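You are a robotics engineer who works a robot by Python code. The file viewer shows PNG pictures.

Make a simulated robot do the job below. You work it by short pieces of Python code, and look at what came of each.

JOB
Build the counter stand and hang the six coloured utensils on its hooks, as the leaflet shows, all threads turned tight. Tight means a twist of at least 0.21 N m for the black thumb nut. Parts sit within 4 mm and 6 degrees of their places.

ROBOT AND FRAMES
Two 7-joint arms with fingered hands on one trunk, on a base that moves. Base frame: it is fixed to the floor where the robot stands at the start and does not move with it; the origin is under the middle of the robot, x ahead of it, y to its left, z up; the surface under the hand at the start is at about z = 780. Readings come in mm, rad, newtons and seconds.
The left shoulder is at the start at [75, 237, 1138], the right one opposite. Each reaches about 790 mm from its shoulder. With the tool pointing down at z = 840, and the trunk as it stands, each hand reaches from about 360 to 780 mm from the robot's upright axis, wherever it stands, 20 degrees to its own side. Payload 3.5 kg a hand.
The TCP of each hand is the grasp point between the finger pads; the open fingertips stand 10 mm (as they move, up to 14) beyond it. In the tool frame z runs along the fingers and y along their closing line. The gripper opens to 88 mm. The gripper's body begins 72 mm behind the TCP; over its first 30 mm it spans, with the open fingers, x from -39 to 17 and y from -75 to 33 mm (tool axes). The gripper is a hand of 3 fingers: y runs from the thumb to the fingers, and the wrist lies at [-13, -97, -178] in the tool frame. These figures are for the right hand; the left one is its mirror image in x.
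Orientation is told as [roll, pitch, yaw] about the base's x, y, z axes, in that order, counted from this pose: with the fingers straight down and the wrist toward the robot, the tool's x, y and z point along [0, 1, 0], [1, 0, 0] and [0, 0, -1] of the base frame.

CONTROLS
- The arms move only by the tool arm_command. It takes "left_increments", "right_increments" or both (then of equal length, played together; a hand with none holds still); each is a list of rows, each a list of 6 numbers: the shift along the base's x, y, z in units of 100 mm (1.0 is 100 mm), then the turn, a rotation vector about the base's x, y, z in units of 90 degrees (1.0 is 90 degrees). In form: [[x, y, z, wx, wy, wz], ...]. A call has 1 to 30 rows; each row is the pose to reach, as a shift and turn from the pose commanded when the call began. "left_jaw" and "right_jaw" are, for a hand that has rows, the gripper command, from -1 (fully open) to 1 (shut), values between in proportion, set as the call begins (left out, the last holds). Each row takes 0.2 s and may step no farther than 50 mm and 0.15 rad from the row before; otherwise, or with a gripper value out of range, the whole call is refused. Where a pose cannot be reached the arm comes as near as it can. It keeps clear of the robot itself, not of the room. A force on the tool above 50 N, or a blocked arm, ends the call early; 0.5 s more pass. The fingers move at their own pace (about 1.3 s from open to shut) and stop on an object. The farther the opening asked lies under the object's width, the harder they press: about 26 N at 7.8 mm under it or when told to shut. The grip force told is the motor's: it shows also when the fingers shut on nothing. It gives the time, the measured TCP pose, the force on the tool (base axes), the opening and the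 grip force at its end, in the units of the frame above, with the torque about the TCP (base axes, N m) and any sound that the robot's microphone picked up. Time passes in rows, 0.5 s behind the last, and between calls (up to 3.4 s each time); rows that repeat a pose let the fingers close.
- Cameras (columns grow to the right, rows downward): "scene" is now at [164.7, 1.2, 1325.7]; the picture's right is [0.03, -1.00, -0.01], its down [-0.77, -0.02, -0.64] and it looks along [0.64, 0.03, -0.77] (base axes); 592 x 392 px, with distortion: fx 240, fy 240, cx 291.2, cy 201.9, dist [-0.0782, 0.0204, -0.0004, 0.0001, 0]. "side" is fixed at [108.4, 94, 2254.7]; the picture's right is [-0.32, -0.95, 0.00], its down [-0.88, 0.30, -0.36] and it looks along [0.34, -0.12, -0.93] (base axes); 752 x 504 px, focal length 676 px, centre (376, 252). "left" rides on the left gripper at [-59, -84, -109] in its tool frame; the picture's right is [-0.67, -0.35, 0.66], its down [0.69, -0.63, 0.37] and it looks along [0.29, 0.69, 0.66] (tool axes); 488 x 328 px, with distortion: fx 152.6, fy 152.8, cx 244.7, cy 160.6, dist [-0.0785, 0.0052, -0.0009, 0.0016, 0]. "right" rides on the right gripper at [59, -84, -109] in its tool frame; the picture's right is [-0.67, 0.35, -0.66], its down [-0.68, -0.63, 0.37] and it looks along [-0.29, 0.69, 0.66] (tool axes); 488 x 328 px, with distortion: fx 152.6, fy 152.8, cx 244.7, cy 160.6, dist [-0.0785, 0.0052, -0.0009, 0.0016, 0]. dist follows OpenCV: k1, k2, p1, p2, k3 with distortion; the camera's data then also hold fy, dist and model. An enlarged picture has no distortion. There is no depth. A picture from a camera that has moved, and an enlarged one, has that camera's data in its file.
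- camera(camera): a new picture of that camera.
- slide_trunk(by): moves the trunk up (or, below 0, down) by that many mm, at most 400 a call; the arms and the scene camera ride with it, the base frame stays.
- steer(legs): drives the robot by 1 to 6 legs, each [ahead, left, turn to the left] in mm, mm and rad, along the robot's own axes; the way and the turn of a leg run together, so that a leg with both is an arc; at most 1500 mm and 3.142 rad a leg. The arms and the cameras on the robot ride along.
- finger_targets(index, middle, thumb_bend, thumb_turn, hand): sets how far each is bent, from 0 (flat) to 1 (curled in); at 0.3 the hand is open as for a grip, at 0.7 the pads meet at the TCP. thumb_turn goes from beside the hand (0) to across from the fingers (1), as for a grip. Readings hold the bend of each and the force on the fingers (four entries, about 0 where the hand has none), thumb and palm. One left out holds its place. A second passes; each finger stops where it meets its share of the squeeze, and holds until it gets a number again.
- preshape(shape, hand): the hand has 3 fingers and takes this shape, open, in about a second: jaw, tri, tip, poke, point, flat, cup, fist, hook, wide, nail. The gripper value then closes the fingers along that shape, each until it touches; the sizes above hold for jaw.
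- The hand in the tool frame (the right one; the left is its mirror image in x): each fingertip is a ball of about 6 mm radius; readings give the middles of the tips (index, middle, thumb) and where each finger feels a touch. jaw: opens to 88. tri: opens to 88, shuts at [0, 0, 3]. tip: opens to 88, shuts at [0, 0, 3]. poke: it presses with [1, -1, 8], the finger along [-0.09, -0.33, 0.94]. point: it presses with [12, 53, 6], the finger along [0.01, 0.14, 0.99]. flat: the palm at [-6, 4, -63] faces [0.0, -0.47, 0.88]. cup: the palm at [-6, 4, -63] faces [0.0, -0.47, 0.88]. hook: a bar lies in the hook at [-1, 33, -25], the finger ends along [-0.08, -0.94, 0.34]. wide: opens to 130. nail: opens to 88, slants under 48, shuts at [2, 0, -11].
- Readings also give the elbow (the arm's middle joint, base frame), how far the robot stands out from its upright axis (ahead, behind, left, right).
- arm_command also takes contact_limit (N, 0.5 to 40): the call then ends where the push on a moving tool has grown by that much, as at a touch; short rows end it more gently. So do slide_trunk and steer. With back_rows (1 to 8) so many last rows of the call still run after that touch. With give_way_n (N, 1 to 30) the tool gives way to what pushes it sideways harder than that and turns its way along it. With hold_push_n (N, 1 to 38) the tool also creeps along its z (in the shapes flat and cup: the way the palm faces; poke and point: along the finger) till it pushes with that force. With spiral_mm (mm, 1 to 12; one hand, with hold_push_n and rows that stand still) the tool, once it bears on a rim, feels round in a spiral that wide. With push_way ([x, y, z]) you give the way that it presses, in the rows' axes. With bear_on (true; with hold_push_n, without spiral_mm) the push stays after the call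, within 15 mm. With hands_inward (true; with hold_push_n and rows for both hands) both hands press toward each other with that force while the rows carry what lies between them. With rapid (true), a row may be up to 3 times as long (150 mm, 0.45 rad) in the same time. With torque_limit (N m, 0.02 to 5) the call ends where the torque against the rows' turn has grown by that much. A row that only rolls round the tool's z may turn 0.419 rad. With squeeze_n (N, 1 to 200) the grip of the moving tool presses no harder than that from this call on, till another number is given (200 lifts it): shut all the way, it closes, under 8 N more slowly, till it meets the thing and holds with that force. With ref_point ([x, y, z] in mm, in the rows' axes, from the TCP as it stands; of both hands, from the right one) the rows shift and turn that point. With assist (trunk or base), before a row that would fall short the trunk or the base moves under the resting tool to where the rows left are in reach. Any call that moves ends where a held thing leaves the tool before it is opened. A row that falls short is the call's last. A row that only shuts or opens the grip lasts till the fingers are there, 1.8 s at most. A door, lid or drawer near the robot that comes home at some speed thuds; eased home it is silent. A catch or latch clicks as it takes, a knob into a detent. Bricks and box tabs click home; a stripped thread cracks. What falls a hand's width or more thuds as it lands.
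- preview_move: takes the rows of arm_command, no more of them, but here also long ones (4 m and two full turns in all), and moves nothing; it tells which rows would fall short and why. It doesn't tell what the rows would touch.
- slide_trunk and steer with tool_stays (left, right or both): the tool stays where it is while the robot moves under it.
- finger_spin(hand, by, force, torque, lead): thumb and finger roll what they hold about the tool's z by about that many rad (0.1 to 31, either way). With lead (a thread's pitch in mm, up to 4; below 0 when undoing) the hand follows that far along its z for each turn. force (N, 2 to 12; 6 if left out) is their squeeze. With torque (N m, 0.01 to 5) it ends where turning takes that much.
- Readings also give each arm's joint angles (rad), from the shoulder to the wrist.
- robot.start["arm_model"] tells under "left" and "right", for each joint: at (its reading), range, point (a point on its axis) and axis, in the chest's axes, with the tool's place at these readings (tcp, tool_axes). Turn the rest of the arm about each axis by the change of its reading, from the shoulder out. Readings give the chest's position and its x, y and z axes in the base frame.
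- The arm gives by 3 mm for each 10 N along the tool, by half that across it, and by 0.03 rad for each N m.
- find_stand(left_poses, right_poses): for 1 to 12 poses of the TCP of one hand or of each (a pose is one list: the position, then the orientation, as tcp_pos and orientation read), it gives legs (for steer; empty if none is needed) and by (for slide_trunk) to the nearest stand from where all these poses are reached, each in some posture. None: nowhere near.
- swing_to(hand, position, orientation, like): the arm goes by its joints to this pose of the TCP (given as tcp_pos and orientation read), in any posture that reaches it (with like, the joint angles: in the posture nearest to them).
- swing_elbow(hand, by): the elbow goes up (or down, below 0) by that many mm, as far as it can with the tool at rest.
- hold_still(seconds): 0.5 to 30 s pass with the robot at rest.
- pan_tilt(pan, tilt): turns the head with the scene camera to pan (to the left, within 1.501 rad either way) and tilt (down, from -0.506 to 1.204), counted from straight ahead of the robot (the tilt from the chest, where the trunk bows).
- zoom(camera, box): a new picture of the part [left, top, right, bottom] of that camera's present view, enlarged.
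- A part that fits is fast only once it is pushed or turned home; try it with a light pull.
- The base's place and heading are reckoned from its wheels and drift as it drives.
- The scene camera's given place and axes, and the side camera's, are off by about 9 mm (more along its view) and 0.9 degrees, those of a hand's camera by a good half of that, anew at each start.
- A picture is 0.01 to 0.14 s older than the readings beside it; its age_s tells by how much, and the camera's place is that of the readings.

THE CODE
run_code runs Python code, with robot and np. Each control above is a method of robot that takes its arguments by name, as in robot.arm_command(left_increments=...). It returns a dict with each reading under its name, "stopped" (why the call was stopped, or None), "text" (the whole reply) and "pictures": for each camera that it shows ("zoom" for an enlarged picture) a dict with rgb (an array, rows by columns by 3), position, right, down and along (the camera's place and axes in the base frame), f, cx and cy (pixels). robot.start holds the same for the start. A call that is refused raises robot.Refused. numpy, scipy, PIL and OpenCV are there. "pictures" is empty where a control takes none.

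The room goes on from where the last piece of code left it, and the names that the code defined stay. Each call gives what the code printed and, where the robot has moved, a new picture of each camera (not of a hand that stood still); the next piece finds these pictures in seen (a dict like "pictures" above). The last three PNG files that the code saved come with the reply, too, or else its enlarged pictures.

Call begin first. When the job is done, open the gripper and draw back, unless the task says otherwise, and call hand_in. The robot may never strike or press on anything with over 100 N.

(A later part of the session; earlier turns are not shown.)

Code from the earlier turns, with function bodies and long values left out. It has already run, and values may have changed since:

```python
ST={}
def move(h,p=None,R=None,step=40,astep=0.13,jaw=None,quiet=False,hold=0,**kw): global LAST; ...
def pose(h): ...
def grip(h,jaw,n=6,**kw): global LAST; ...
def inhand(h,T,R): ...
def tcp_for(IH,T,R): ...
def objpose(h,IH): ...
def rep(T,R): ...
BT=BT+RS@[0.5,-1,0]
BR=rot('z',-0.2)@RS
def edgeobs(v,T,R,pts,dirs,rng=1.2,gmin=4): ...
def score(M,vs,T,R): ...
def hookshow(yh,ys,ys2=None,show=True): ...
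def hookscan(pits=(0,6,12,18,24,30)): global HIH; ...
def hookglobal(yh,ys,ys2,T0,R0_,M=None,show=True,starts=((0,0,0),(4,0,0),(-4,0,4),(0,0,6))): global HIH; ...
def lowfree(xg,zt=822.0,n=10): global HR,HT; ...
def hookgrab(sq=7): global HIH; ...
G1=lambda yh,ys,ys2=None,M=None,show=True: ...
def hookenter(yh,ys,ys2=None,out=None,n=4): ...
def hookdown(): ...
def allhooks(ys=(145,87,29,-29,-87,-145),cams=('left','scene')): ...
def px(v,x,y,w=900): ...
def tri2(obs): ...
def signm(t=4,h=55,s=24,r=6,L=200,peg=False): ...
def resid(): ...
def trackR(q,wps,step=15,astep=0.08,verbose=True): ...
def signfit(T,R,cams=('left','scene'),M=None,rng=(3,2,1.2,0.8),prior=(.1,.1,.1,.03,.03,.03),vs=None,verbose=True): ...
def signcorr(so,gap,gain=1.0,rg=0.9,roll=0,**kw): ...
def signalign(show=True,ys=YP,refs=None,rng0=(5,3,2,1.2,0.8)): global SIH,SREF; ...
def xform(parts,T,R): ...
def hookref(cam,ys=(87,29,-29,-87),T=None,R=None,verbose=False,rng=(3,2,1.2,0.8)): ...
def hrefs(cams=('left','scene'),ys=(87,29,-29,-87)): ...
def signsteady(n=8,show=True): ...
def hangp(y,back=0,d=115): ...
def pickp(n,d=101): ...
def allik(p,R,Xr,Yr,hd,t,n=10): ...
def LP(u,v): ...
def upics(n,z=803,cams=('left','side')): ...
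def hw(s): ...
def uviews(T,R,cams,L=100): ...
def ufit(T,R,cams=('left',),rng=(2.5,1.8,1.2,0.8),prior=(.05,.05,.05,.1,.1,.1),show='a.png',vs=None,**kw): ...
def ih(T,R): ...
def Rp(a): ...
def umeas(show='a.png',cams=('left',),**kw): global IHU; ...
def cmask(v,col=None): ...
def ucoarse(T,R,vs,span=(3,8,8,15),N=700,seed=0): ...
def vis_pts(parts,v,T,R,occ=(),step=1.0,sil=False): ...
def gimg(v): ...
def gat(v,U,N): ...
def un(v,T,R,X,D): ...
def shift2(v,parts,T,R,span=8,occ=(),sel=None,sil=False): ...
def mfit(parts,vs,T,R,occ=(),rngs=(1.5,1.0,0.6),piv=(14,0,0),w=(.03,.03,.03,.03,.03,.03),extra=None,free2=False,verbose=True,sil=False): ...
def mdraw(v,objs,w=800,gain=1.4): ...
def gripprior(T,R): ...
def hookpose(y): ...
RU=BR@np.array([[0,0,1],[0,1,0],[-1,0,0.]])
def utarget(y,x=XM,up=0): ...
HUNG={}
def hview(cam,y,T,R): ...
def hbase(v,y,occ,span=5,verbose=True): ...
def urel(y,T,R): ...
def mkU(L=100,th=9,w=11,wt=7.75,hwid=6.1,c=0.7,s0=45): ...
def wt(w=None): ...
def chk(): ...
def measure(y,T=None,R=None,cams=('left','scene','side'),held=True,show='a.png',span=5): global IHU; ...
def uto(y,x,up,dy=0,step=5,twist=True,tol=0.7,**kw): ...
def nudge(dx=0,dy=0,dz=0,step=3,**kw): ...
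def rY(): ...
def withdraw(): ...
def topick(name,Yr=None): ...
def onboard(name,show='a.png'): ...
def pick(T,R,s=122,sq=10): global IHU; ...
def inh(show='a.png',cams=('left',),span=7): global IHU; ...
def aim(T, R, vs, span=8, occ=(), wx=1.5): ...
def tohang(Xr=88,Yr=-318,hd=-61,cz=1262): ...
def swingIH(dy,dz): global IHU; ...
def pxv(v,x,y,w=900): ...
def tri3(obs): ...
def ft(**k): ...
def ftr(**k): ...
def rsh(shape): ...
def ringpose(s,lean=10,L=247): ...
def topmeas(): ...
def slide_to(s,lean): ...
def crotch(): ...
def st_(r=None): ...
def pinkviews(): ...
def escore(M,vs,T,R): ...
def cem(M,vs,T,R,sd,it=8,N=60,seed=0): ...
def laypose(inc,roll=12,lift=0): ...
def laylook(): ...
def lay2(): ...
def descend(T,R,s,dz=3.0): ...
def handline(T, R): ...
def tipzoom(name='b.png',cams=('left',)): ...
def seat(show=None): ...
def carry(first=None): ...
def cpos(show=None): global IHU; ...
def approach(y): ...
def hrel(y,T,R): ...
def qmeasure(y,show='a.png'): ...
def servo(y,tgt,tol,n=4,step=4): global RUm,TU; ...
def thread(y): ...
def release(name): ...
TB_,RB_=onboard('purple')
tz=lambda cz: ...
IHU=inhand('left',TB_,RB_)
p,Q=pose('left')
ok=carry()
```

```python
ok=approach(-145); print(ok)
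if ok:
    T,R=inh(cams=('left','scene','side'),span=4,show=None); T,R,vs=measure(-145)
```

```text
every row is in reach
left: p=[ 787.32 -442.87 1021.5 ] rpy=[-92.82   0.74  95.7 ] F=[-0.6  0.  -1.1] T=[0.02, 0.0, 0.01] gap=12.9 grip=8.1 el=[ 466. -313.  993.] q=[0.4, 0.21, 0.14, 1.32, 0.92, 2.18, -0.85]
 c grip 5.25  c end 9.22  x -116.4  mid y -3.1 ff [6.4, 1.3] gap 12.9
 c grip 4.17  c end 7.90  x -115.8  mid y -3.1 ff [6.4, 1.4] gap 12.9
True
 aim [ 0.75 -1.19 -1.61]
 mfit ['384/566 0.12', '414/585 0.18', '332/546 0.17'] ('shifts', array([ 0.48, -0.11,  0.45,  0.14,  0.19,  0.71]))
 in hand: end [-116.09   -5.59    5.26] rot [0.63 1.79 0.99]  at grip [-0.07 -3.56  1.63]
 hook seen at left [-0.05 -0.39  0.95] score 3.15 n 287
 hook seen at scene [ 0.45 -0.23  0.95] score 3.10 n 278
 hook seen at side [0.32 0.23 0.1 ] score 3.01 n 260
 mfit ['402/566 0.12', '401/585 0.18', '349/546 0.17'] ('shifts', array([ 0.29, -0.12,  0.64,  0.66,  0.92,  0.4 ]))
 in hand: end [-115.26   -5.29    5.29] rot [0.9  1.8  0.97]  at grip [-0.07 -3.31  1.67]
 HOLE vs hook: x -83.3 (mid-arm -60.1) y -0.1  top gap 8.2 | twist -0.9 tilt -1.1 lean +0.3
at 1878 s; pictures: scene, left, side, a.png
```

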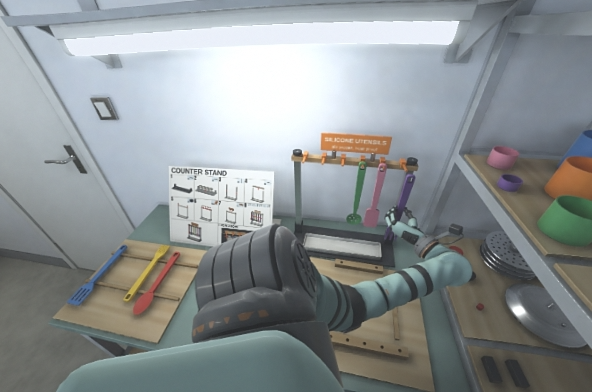

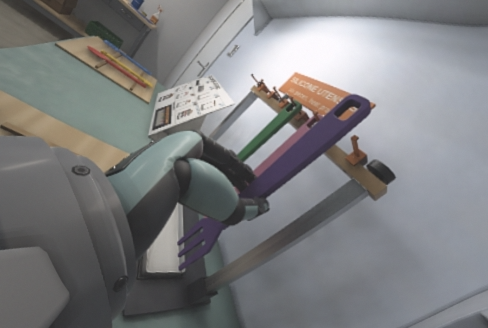

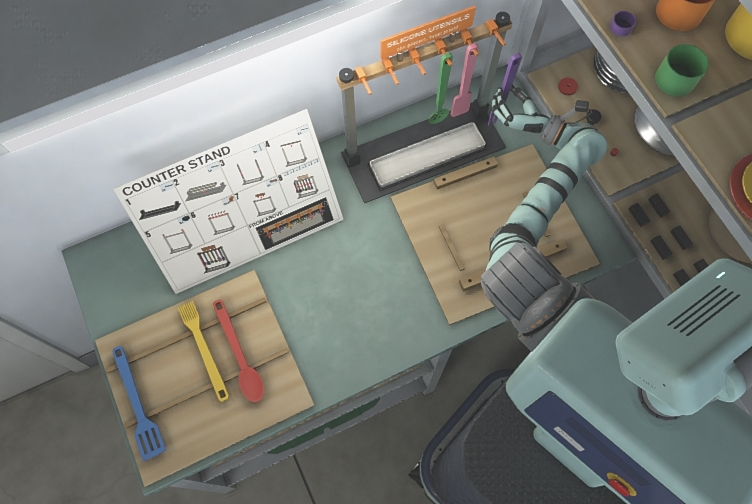

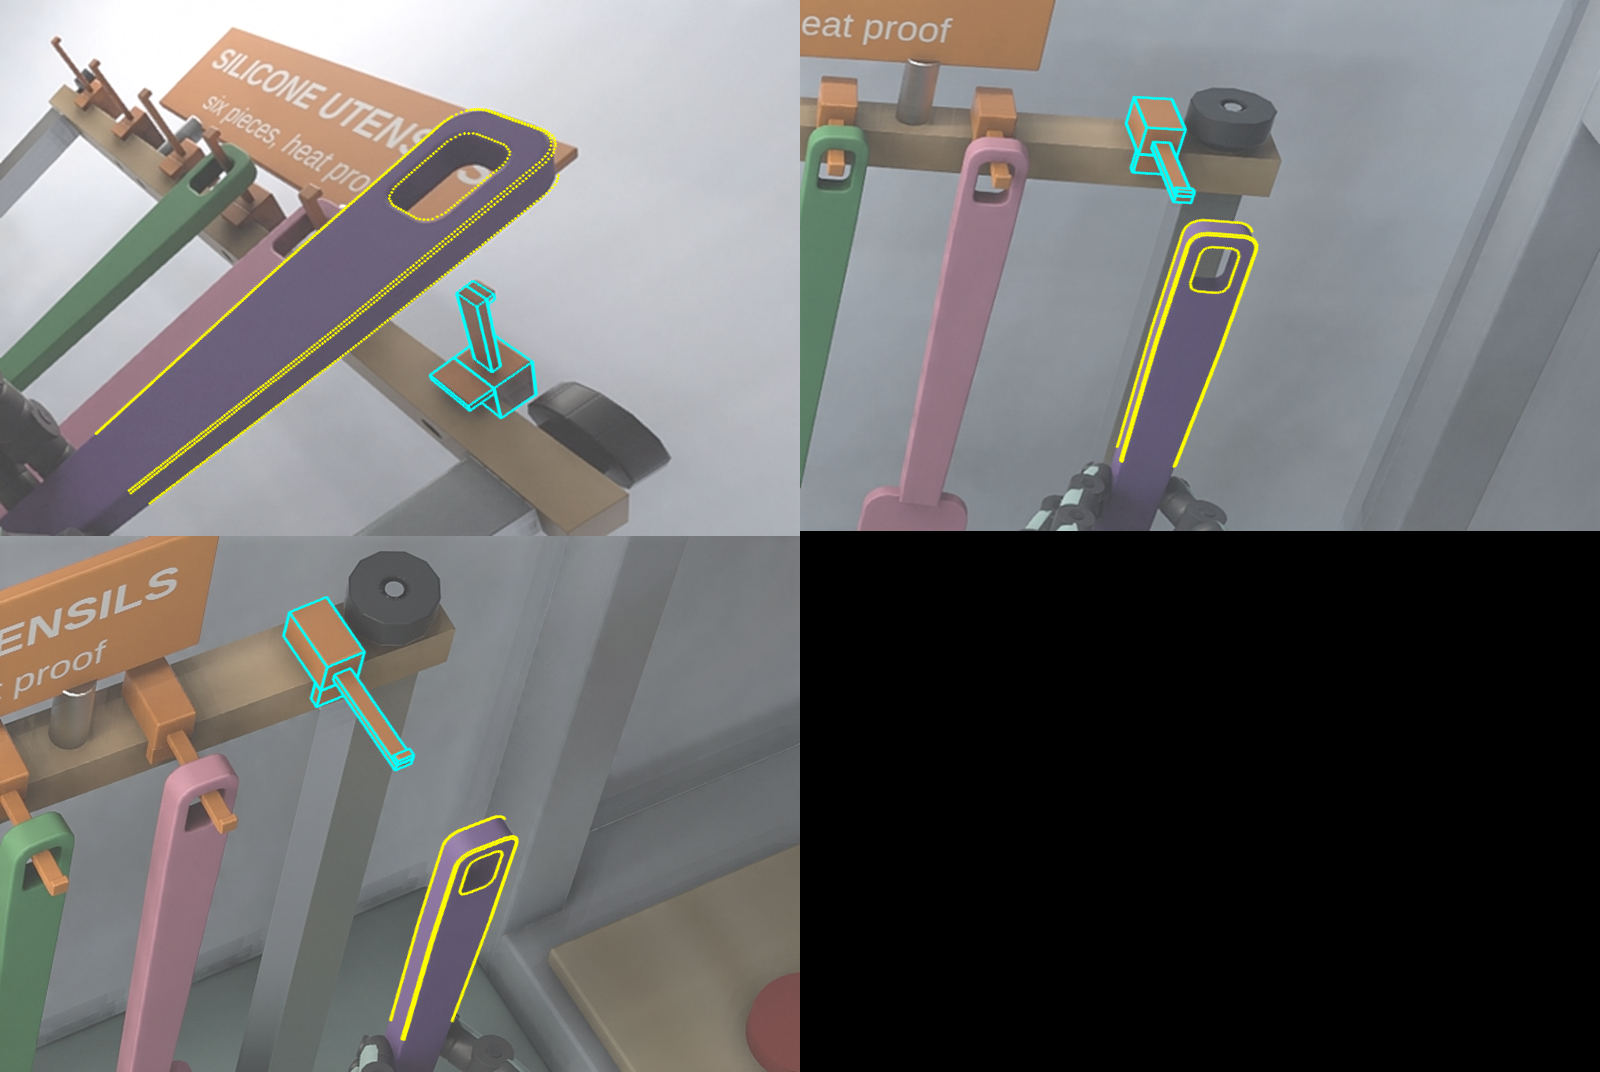

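```python
print(servo(-145,(-51.5,0,8),(2.5,1.3,2.0)))
```

```text
HOLE vs hook: x -83.2 (mid-arm -60.0) y -0.1  top gap 8.2 | twist -1.1 tilt -1.1 lean +0.3 | shift 1.1  [-0.07 -3.28  1.74]
 moved [31.44 -0.81 -0.9 ] F [-0.1, -0.5, -0.9] gap 12.9
 HOLE vs hook: x -52.5 (mid-arm -29.3) y -2.0  top gap 7.0 | twist -0.9 tilt -1.1 lean +0.3 | shift 1.1  [-0.07 -2.5   1.06]
 moved [-0.09  2.62 -0.3 ] F [0.0, -0.1, -1.4] gap 13.0
 HOLE vs hook: x -51.9 (mid-arm -28.7) y -2.6  top gap 7.4 | twist -0.5 tilt -0.8 lean +2.0 | shift 1.3  [-0.2  -2.69  1.18]
 moved [-0.2   1.22  0.5 ] F [0.2, -0.6, 0.2] gap 13.0
 HOLE vs hook: x -51.9 (mid-arm -28.7) y -1.6  top gap 7.9 | twist -0.5 tilt -0.8 lean +2.0 | shift 1.3  [-0.2  -2.85  1.35]
 moved [-0.53  0.95 -1.2 ] F [-0.6, -0.4, -1.5] gap 13.0
 HOLE vs hook: x -51.5 (mid-arm -28.3) y +0.2  top gap 7.4 | twist +0.0 tilt -0.8 lean +1.8 | shift 1.6  [-0.19 -2.2   2.16]
True
at 1882 s; pictures: scene, left, side, a.png
```

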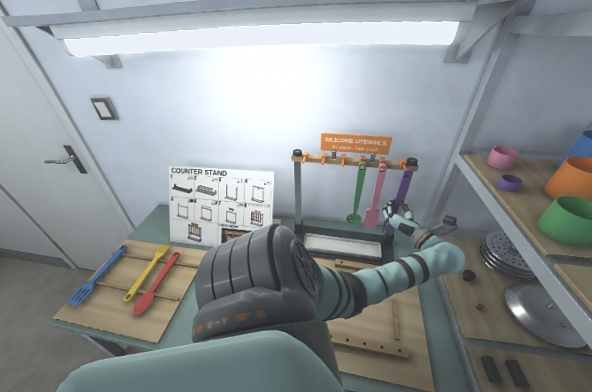

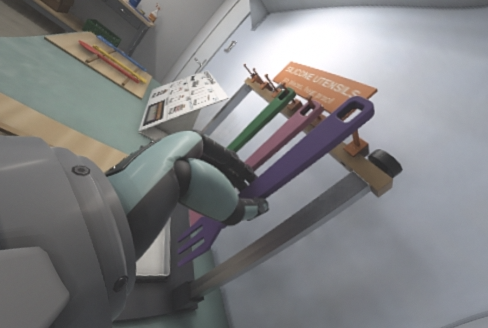

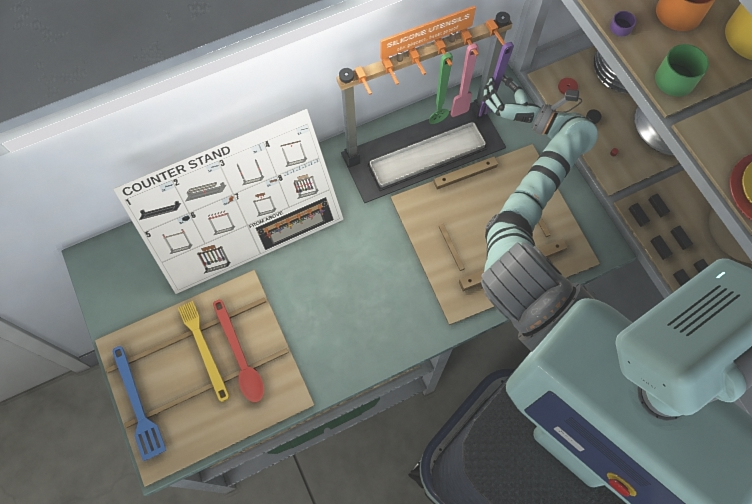

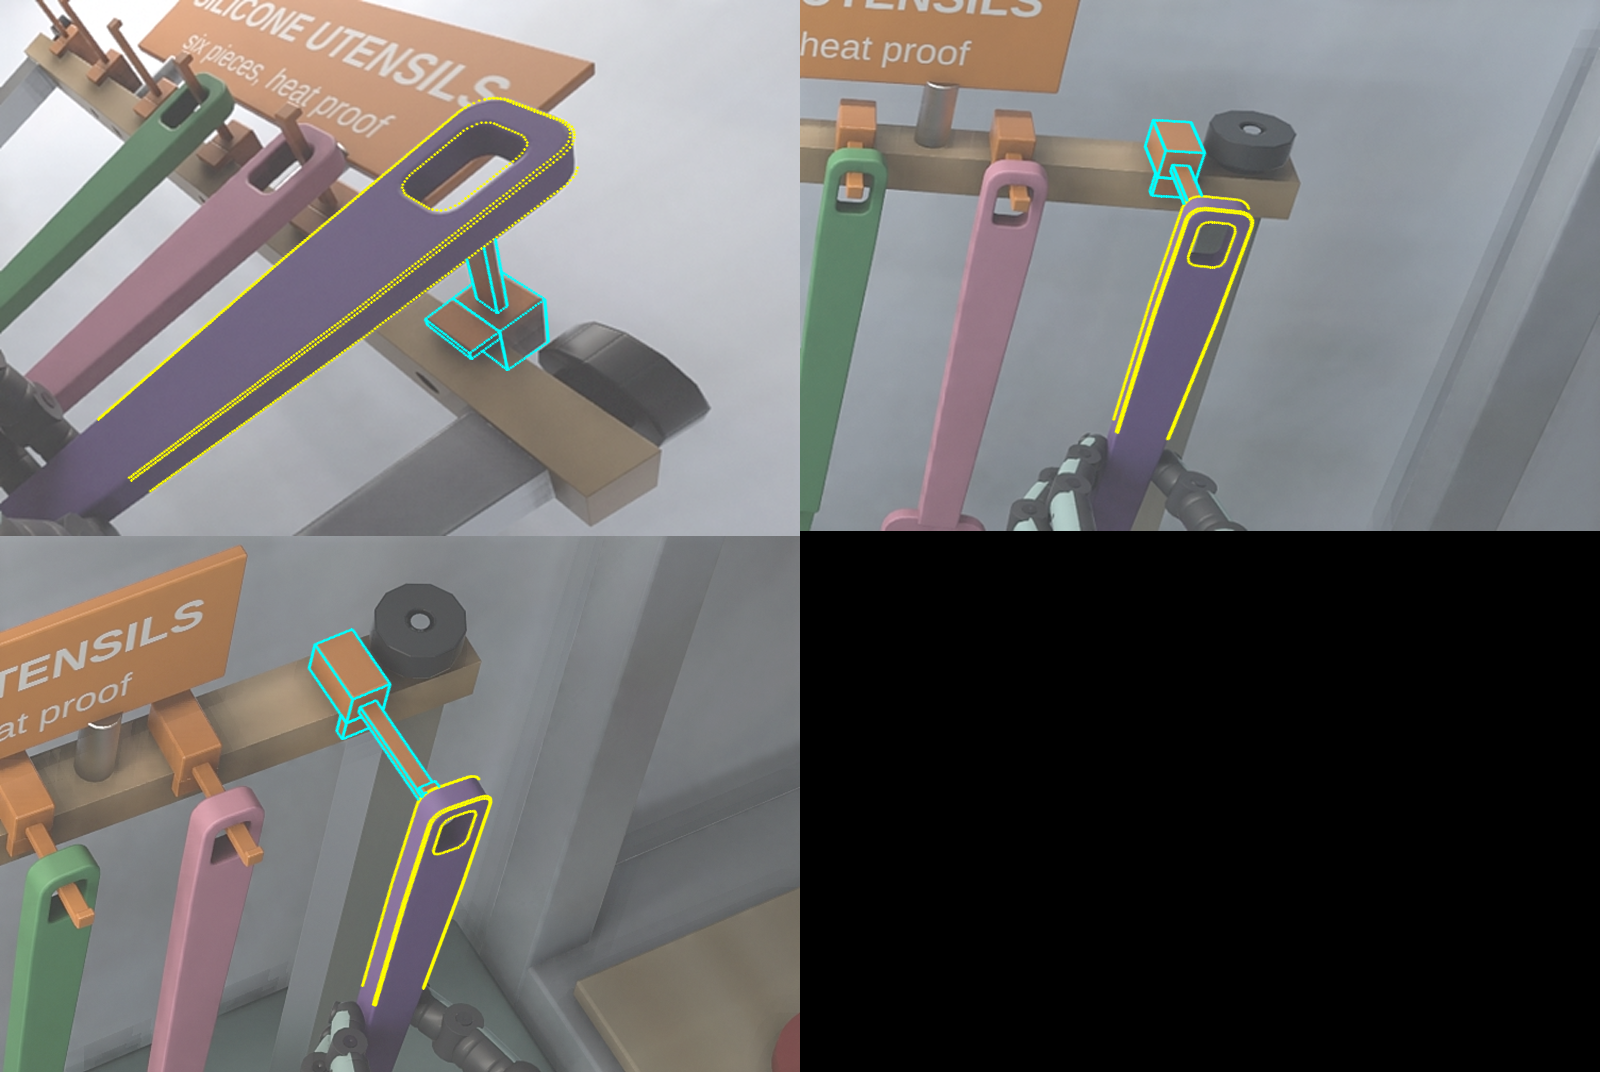

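```python
def plumb():
    T,R=objpose('left',IHU); H=T+R@[10,0,0]; tp,tQ=tcp_for(IHU,H-RU@[10,0,0],RU); print(' plumb: tcp shift',BR.T@(tp-pose('left')[0]))
    move('left',tp,tQ,step=2,astep=0.012,quiet=True)
plumb(); ok=thread(-145); print(ok)
```

```text
plumb: tcp shift [-1.4  -3.45 -0.1 ]
 HOLE vs hook: x -51.5 (mid-arm -28.3) y -0.0  top gap 8.2 | twist -0.4 tilt -0.1 lean +0.3 | shift 1.5  [-0.21 -3.    0.55]
 moved [1.64 0.47 0.2 ] F [-1.0, -0.8, -0.2] gap 12.9
 HOLE vs hook: x -47.4 (mid-arm -24.2) y +1.9  top gap 7.8 | twist -0.7 tilt +0.0 lean -1.3 | shift 1.3  [-0.11 -4.22  2.64]
 moved [ 1.75 -1.95 -1.  ] F [-0.3, -0.1, -0.2] gap 12.9
 HOLE vs hook: x -46.6 (mid-arm -23.4) y +1.0  top gap 7.5 | twist -0.5 tilt -0.1 lean -1.5 | shift 1.7  [-0.1  -3.43  1.92]
 moved [11.13 -1.29  0.8 ] F [-0.1, -0.1, 0.1] gap 12.9
 HOLE vs hook: x -34.0 (mid-arm -10.8) y -0.6  top gap 7.4 | twist -0.7 tilt +0.0 lean -1.3 | shift 1.9  [-0.09 -2.77  3.3 ]
 HOLE vs hook: x -34.0 (mid-arm -10.8) y -0.8  top gap 7.5 | twist -0.7 tilt +0.0 lean -1.4 | shift 1.9  [-0.09 -2.97  3.37]
 moved [ 9.53  2.45 -4.4 ] F [0.5, -0.9, -1.0] gap 12.8
 HOLE vs hook: x -25.5 (mid-arm -2.3) y -2.8  top gap -0.2 | twist -0.2 tilt -0.2 lean -0.4 | shift 2.6  [-0.12 -5.13  2.82]
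 moved [0.53 2.87 3.4 ] F [-0.2, -0.5, 0.0] gap 12.8
 HOLE vs hook: x -24.2 (mid-arm -1.0) y -0.2  top gap 3.6 | twist +0.1 tilt -0.3 lean -0.4 | shift 2.3  [-0.12 -5.46  3.41]
 HOLE vs hook: x -24.3 (mid-arm -1.1) y -0.5  top gap 3.6 | twist +0.2 tilt -0.3 lean -0.4 | shift 2.3  [-0.12 -5.71  3.35]
 moved [ 2.41  0.01 -1.3 ] F [0.4, 0.3, -0.8] gap 12.8
 HOLE vs hook: x -22.2 (mid-arm +1.0) y +0.1  top gap 5.0 | twist -0.7 tilt -0.2 lean -0.4 | shift 1.6  [-0.14 -5.12  2.91]
 moved [-0.52 -1.46 -4.5 ] F [0.5, -0.2, -0.8] gap 12.8
 HOLE vs hook: x -23.8 (mid-arm -0.6) y -0.4  top gap 0.9 | twist -0.8 tilt -0.1 lean -0.4 | shift 1.7  [-0.13 -4.02  1.77]
True
at 1890 s; pictures: scene, left, side, a.png
```

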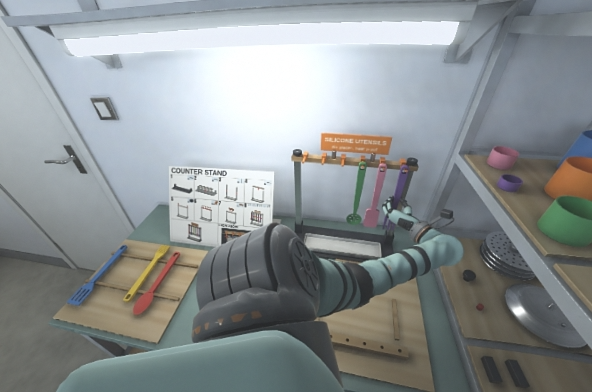

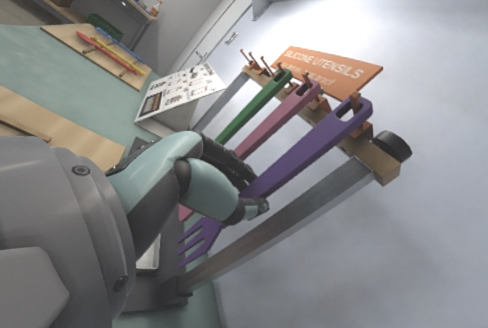

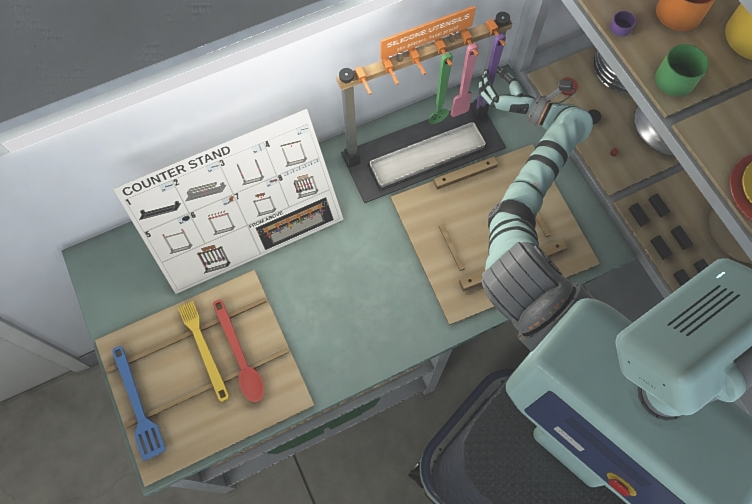

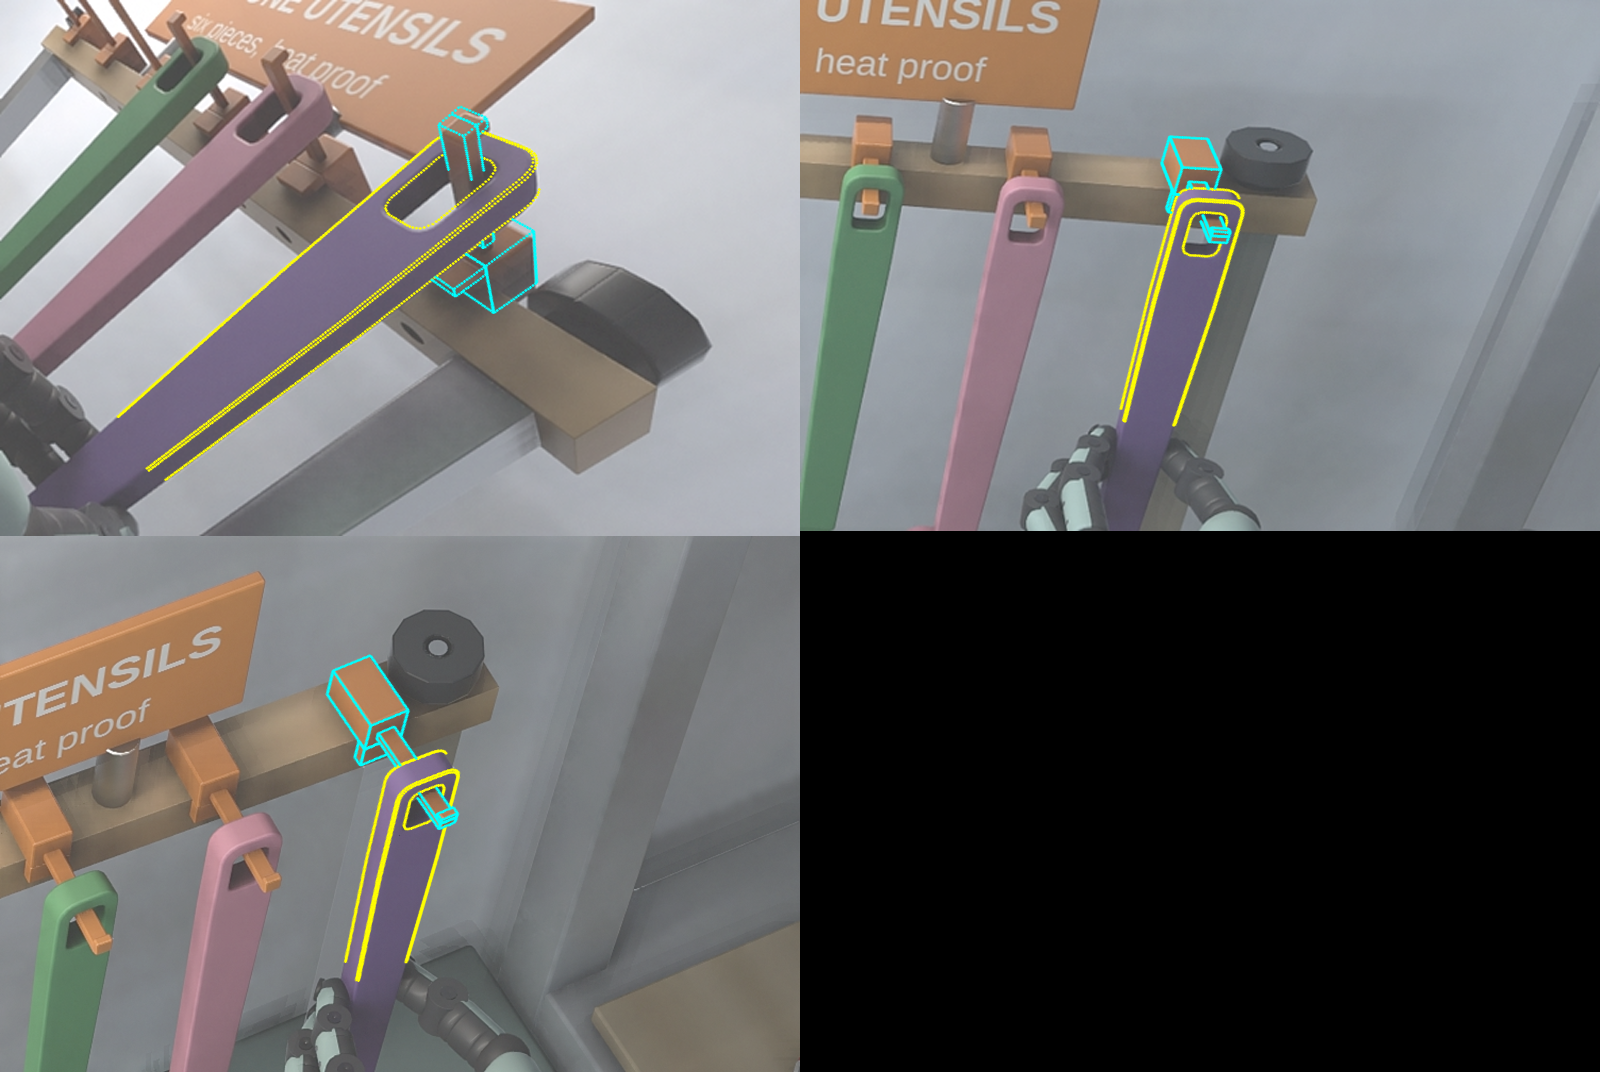

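```python
nudge(0.3,1.6,0.4,step=0.7); m,ok,T,R=qmeasure(-145); print(m,ok, BR.T@(T-BT))
```

```text
moved [-1.29  2.71  0.5 ] F [0.4, 0.2, -0.2] gap 12.8
 HOLE vs hook: x -23.0 (mid-arm +0.2) y +2.0  top gap 2.3 | twist -0.6 tilt -0.1 lean -0.4 | shift 2.2  [-0.13 -4.47  3.66]
[-23.02   1.96   2.32] True [ -35.7  -145.25   13.17]
at 1891 s; pictures: scene, side, a.png
```

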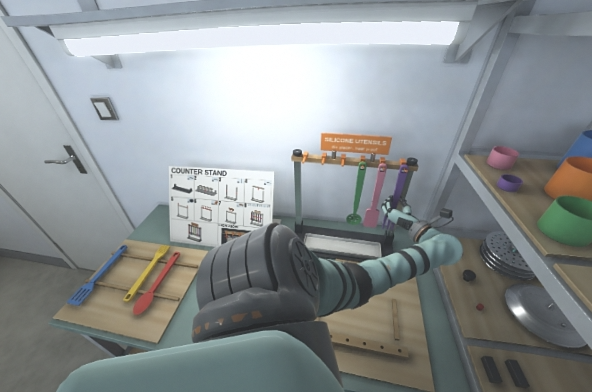

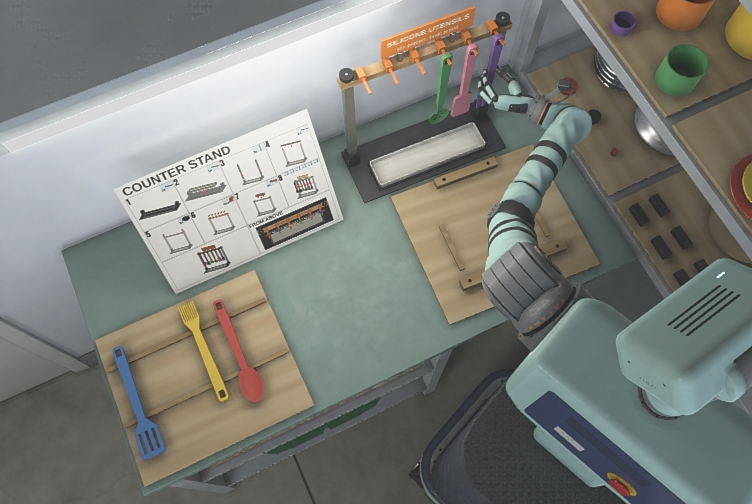

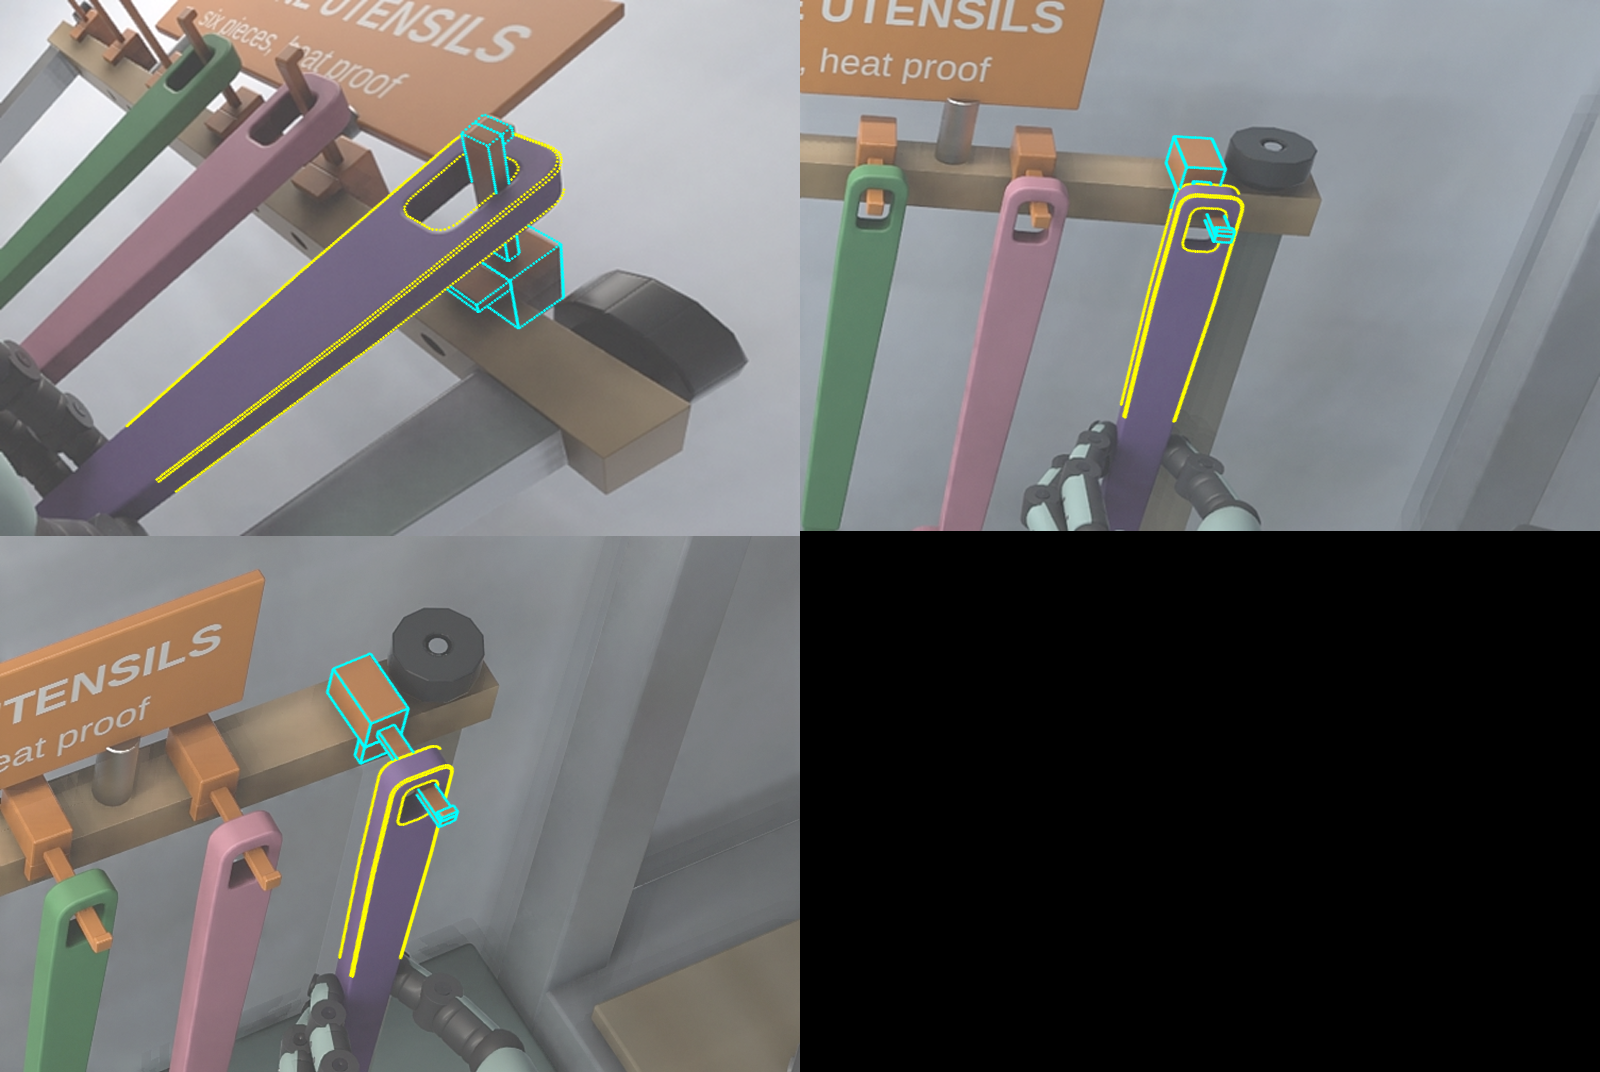

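```python
ok=release('purple'); print(ok)
if ok: print(BR.T@(HUNG['purple'][0]-BT), inhand('left',*HUNG['purple']))
```

```text
HOLE vs hook: x -23.0 (mid-arm +0.2) y +1.9  top gap 2.2 | twist -0.5 tilt -0.1 lean -0.4 | shift 2.2  [-0.13 -4.53  3.7 ]
 moved [-1.08 -1.02 -0.7 ] F [0.2, 0.1, -1.0] gap 12.8
 HOLE vs hook: x -23.2 (mid-arm -0.0) y +1.2  top gap 0.3 | twist -0.9 tilt -0.1 lean -0.3 | shift 2.1  [-0.14 -4.08  4.53]
[0.0, 0.0, 0.0, 0.0, 0.1, 0.1] [[-5.1, 22.5, 4.2], [9.1, 21.6, 2.7], [0.2, -23.6, 2.9]]
 hook seen at left [-0.21 -0.66  1.72] score 2.50 n 119
 hook seen at scene [ 0.12 -0.39  0.42] score 3.13 n 142
 hook seen at side [-0.44  0.08 -0.33] score 3.04 n 229
 mfit ['285/537 0.17', '372/552 0.19', '239/544 0.17'] ('shifts', array([ 0.12, -1.69, -0.2 , -0.24,  0.14,  0.54]))
 HOLE vs hook: x -21.8 (mid-arm +1.4) y +1.9  top gap -0.3 | twist -4.9 tilt -0.0 lean -0.4
True
[ -34.45 -145.22   10.54] (array([-113.15,   -7.2 ,   10.02]), array([[ 1.  , -0.04,  0.03],
       [ 0.03,  1.  ,  0.05],
       [-0.03, -0.05,  1.  ]]))
at 1900 s; pictures: scene, left, side, a.png
```

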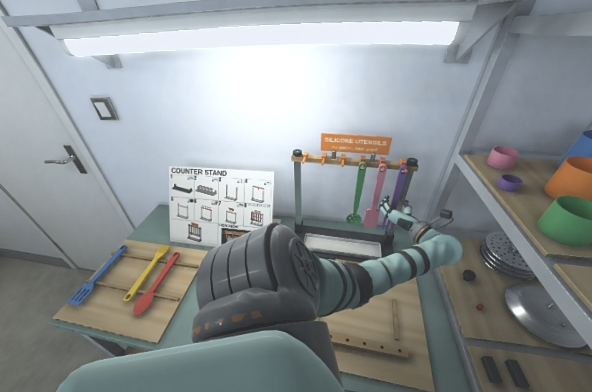

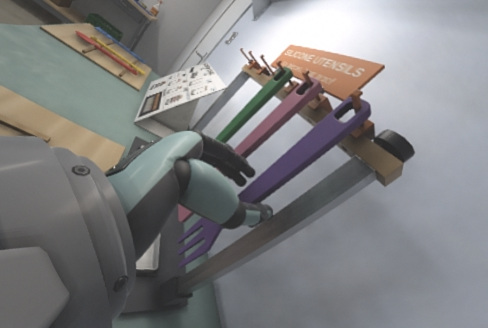

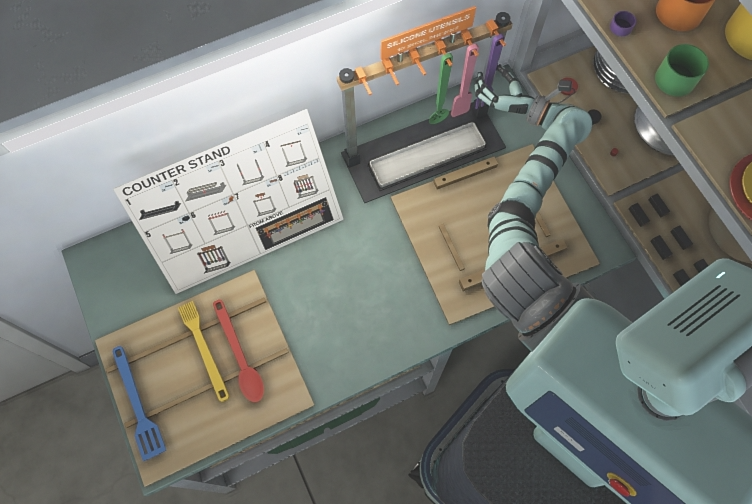

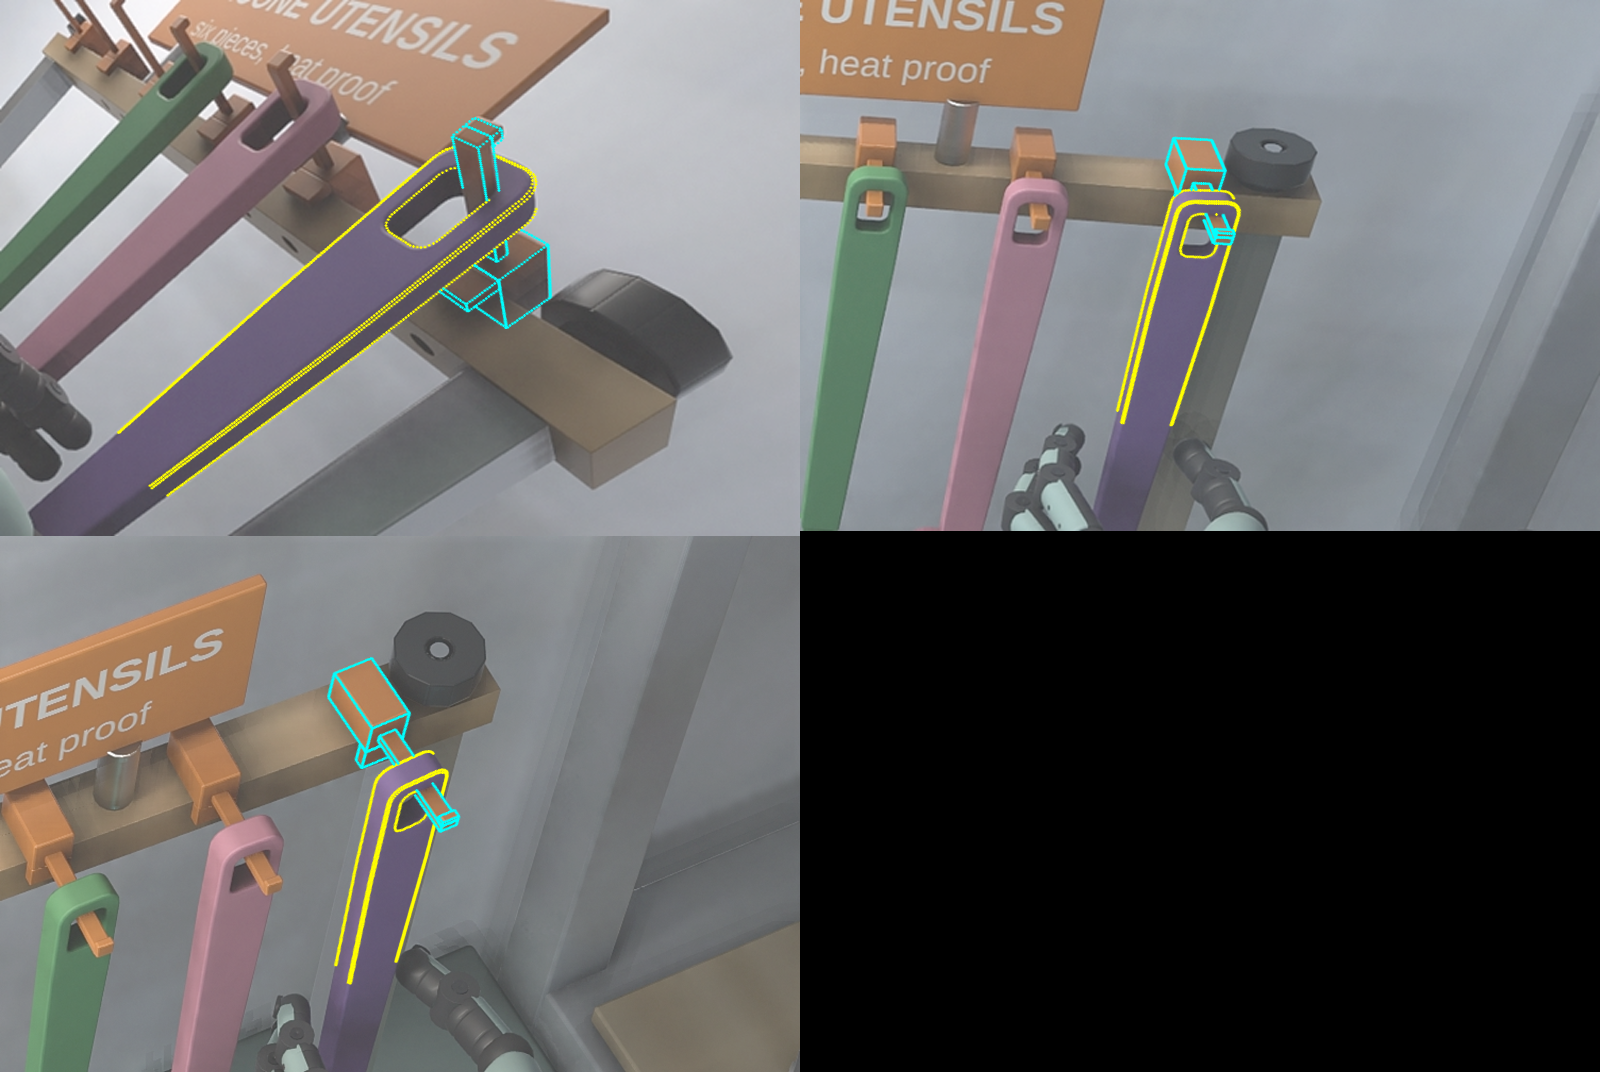

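```python
for k in range(2): T,R,vs=measure(-145,*HUNG['purple'],held=False)
```

```text
 hook seen at left [-0.21 -0.66  1.7 ] score 2.49 n 118
 hook seen at scene [ 0.2  -0.22  0.48] score 3.13 n 145
 hook seen at side [-0.44  0.09 -0.34] score 3.03 n 232
 mfit ['369/538 0.12', '264/554 0.25', '253/544 0.21'] ('shifts', array([-0.68, -0.72, -1.05, -0.44, -0.08, -0.32]))
 HOLE vs hook: x -23.3 (mid-arm -0.1) y +1.4  top gap 0.3 | twist -0.2 tilt -0.1 lean -0.4
 hook seen at left [-0.23 -0.65  1.75] score 2.52 n 120
 hook seen at scene [ 0.17 -0.24  0.43] score 3.13 n 145
 hook seen at side [-0.43  0.09 -0.33] score 3.03 n 231
 mfit ['364/537 0.13', '270/554 0.24', '245/544 0.22'] ('shifts', array([-0.64, -0.77, -1.02, -0.52, -0.07, -0.22]))
 HOLE vs hook: x -23.2 (mid-arm +0.0) y +1.4  top gap 0.2 | twist -0.3 tilt -0.2 lean -0.4
at 1900 s; pictures: a.png
```

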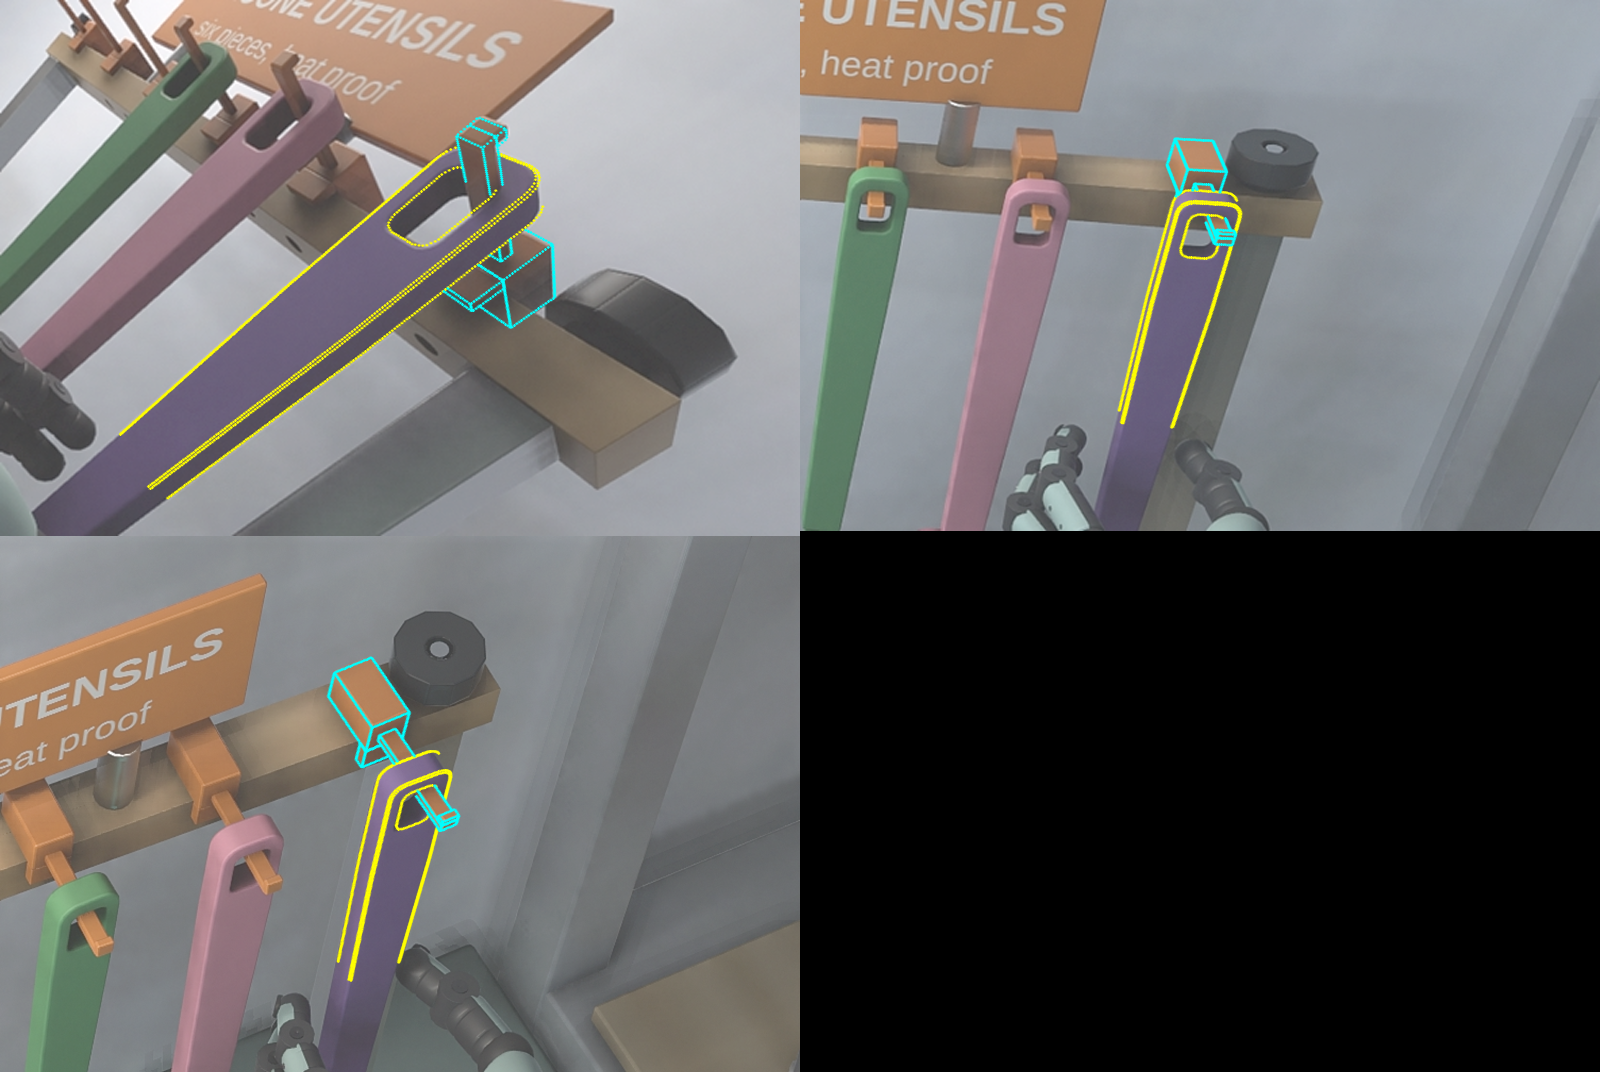

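```python
HUNG['purple']=(T.copy(),R.copy()); nudge(0,-2,0); nudge(-30,0,0,step=6); T,R,vs=measure(-145,*HUNG['purple'],held=False,show=None); nudge(-40,0,0,step=12)
T,R,vs=measure(-145,*HUNG['purple'],held=False)
```

```text
moved [ 1.16 -1.8  -0.1 ] F [-0.5, 0.3, -0.1] gap 29.1
 moved [-29.35  -0.66   1.6 ] F [-0.4, -0.4, 0.1] gap 29.1
 hook seen at left [-0.49 -0.05  1.79] score 2.51 n 119
 hook seen at scene [ 0.14 -0.38  0.45] score 3.14 n 148
 hook seen at side [-0.46  0.08 -0.35] score 3.04 n 229
 mfit ['378/538 0.12', '295/551 0.21', '277/546 0.17'] ('shifts', array([ 0.1 , -1.09, -0.2 , -0.01,  1.05,  0.49]))
 HOLE vs hook: x -21.7 (mid-arm +1.5) y +1.8  top gap -0.1 | twist -0.5 tilt -0.3 lean -0.4
 moved [-40.28  -0.59  -3.1 ] F [-0.5, -0.3, 0.6] gap 29.1
 hook seen at left [-0.15 -0.5   1.49] score 2.65 n 100
 hook seen at scene [ 0.12 -0.33  0.38] score 3.14 n 142
 hook seen at side [-0.45  0.08 -0.34] score 3.05 n 228
 mfit ['355/536 0.20', '282/555 0.18', '312/550 0.18'] ('shifts', array([0.3 , 0.  , 0.21, 0.57, 0.97, 0.39]))
 HOLE vs hook: x -22.6 (mid-arm +0.6) y +2.7  top gap 0.8 | twist +2.5 tilt -0.2 lean -0.3
at 1904 s; pictures: scene, left, side, a.png
```

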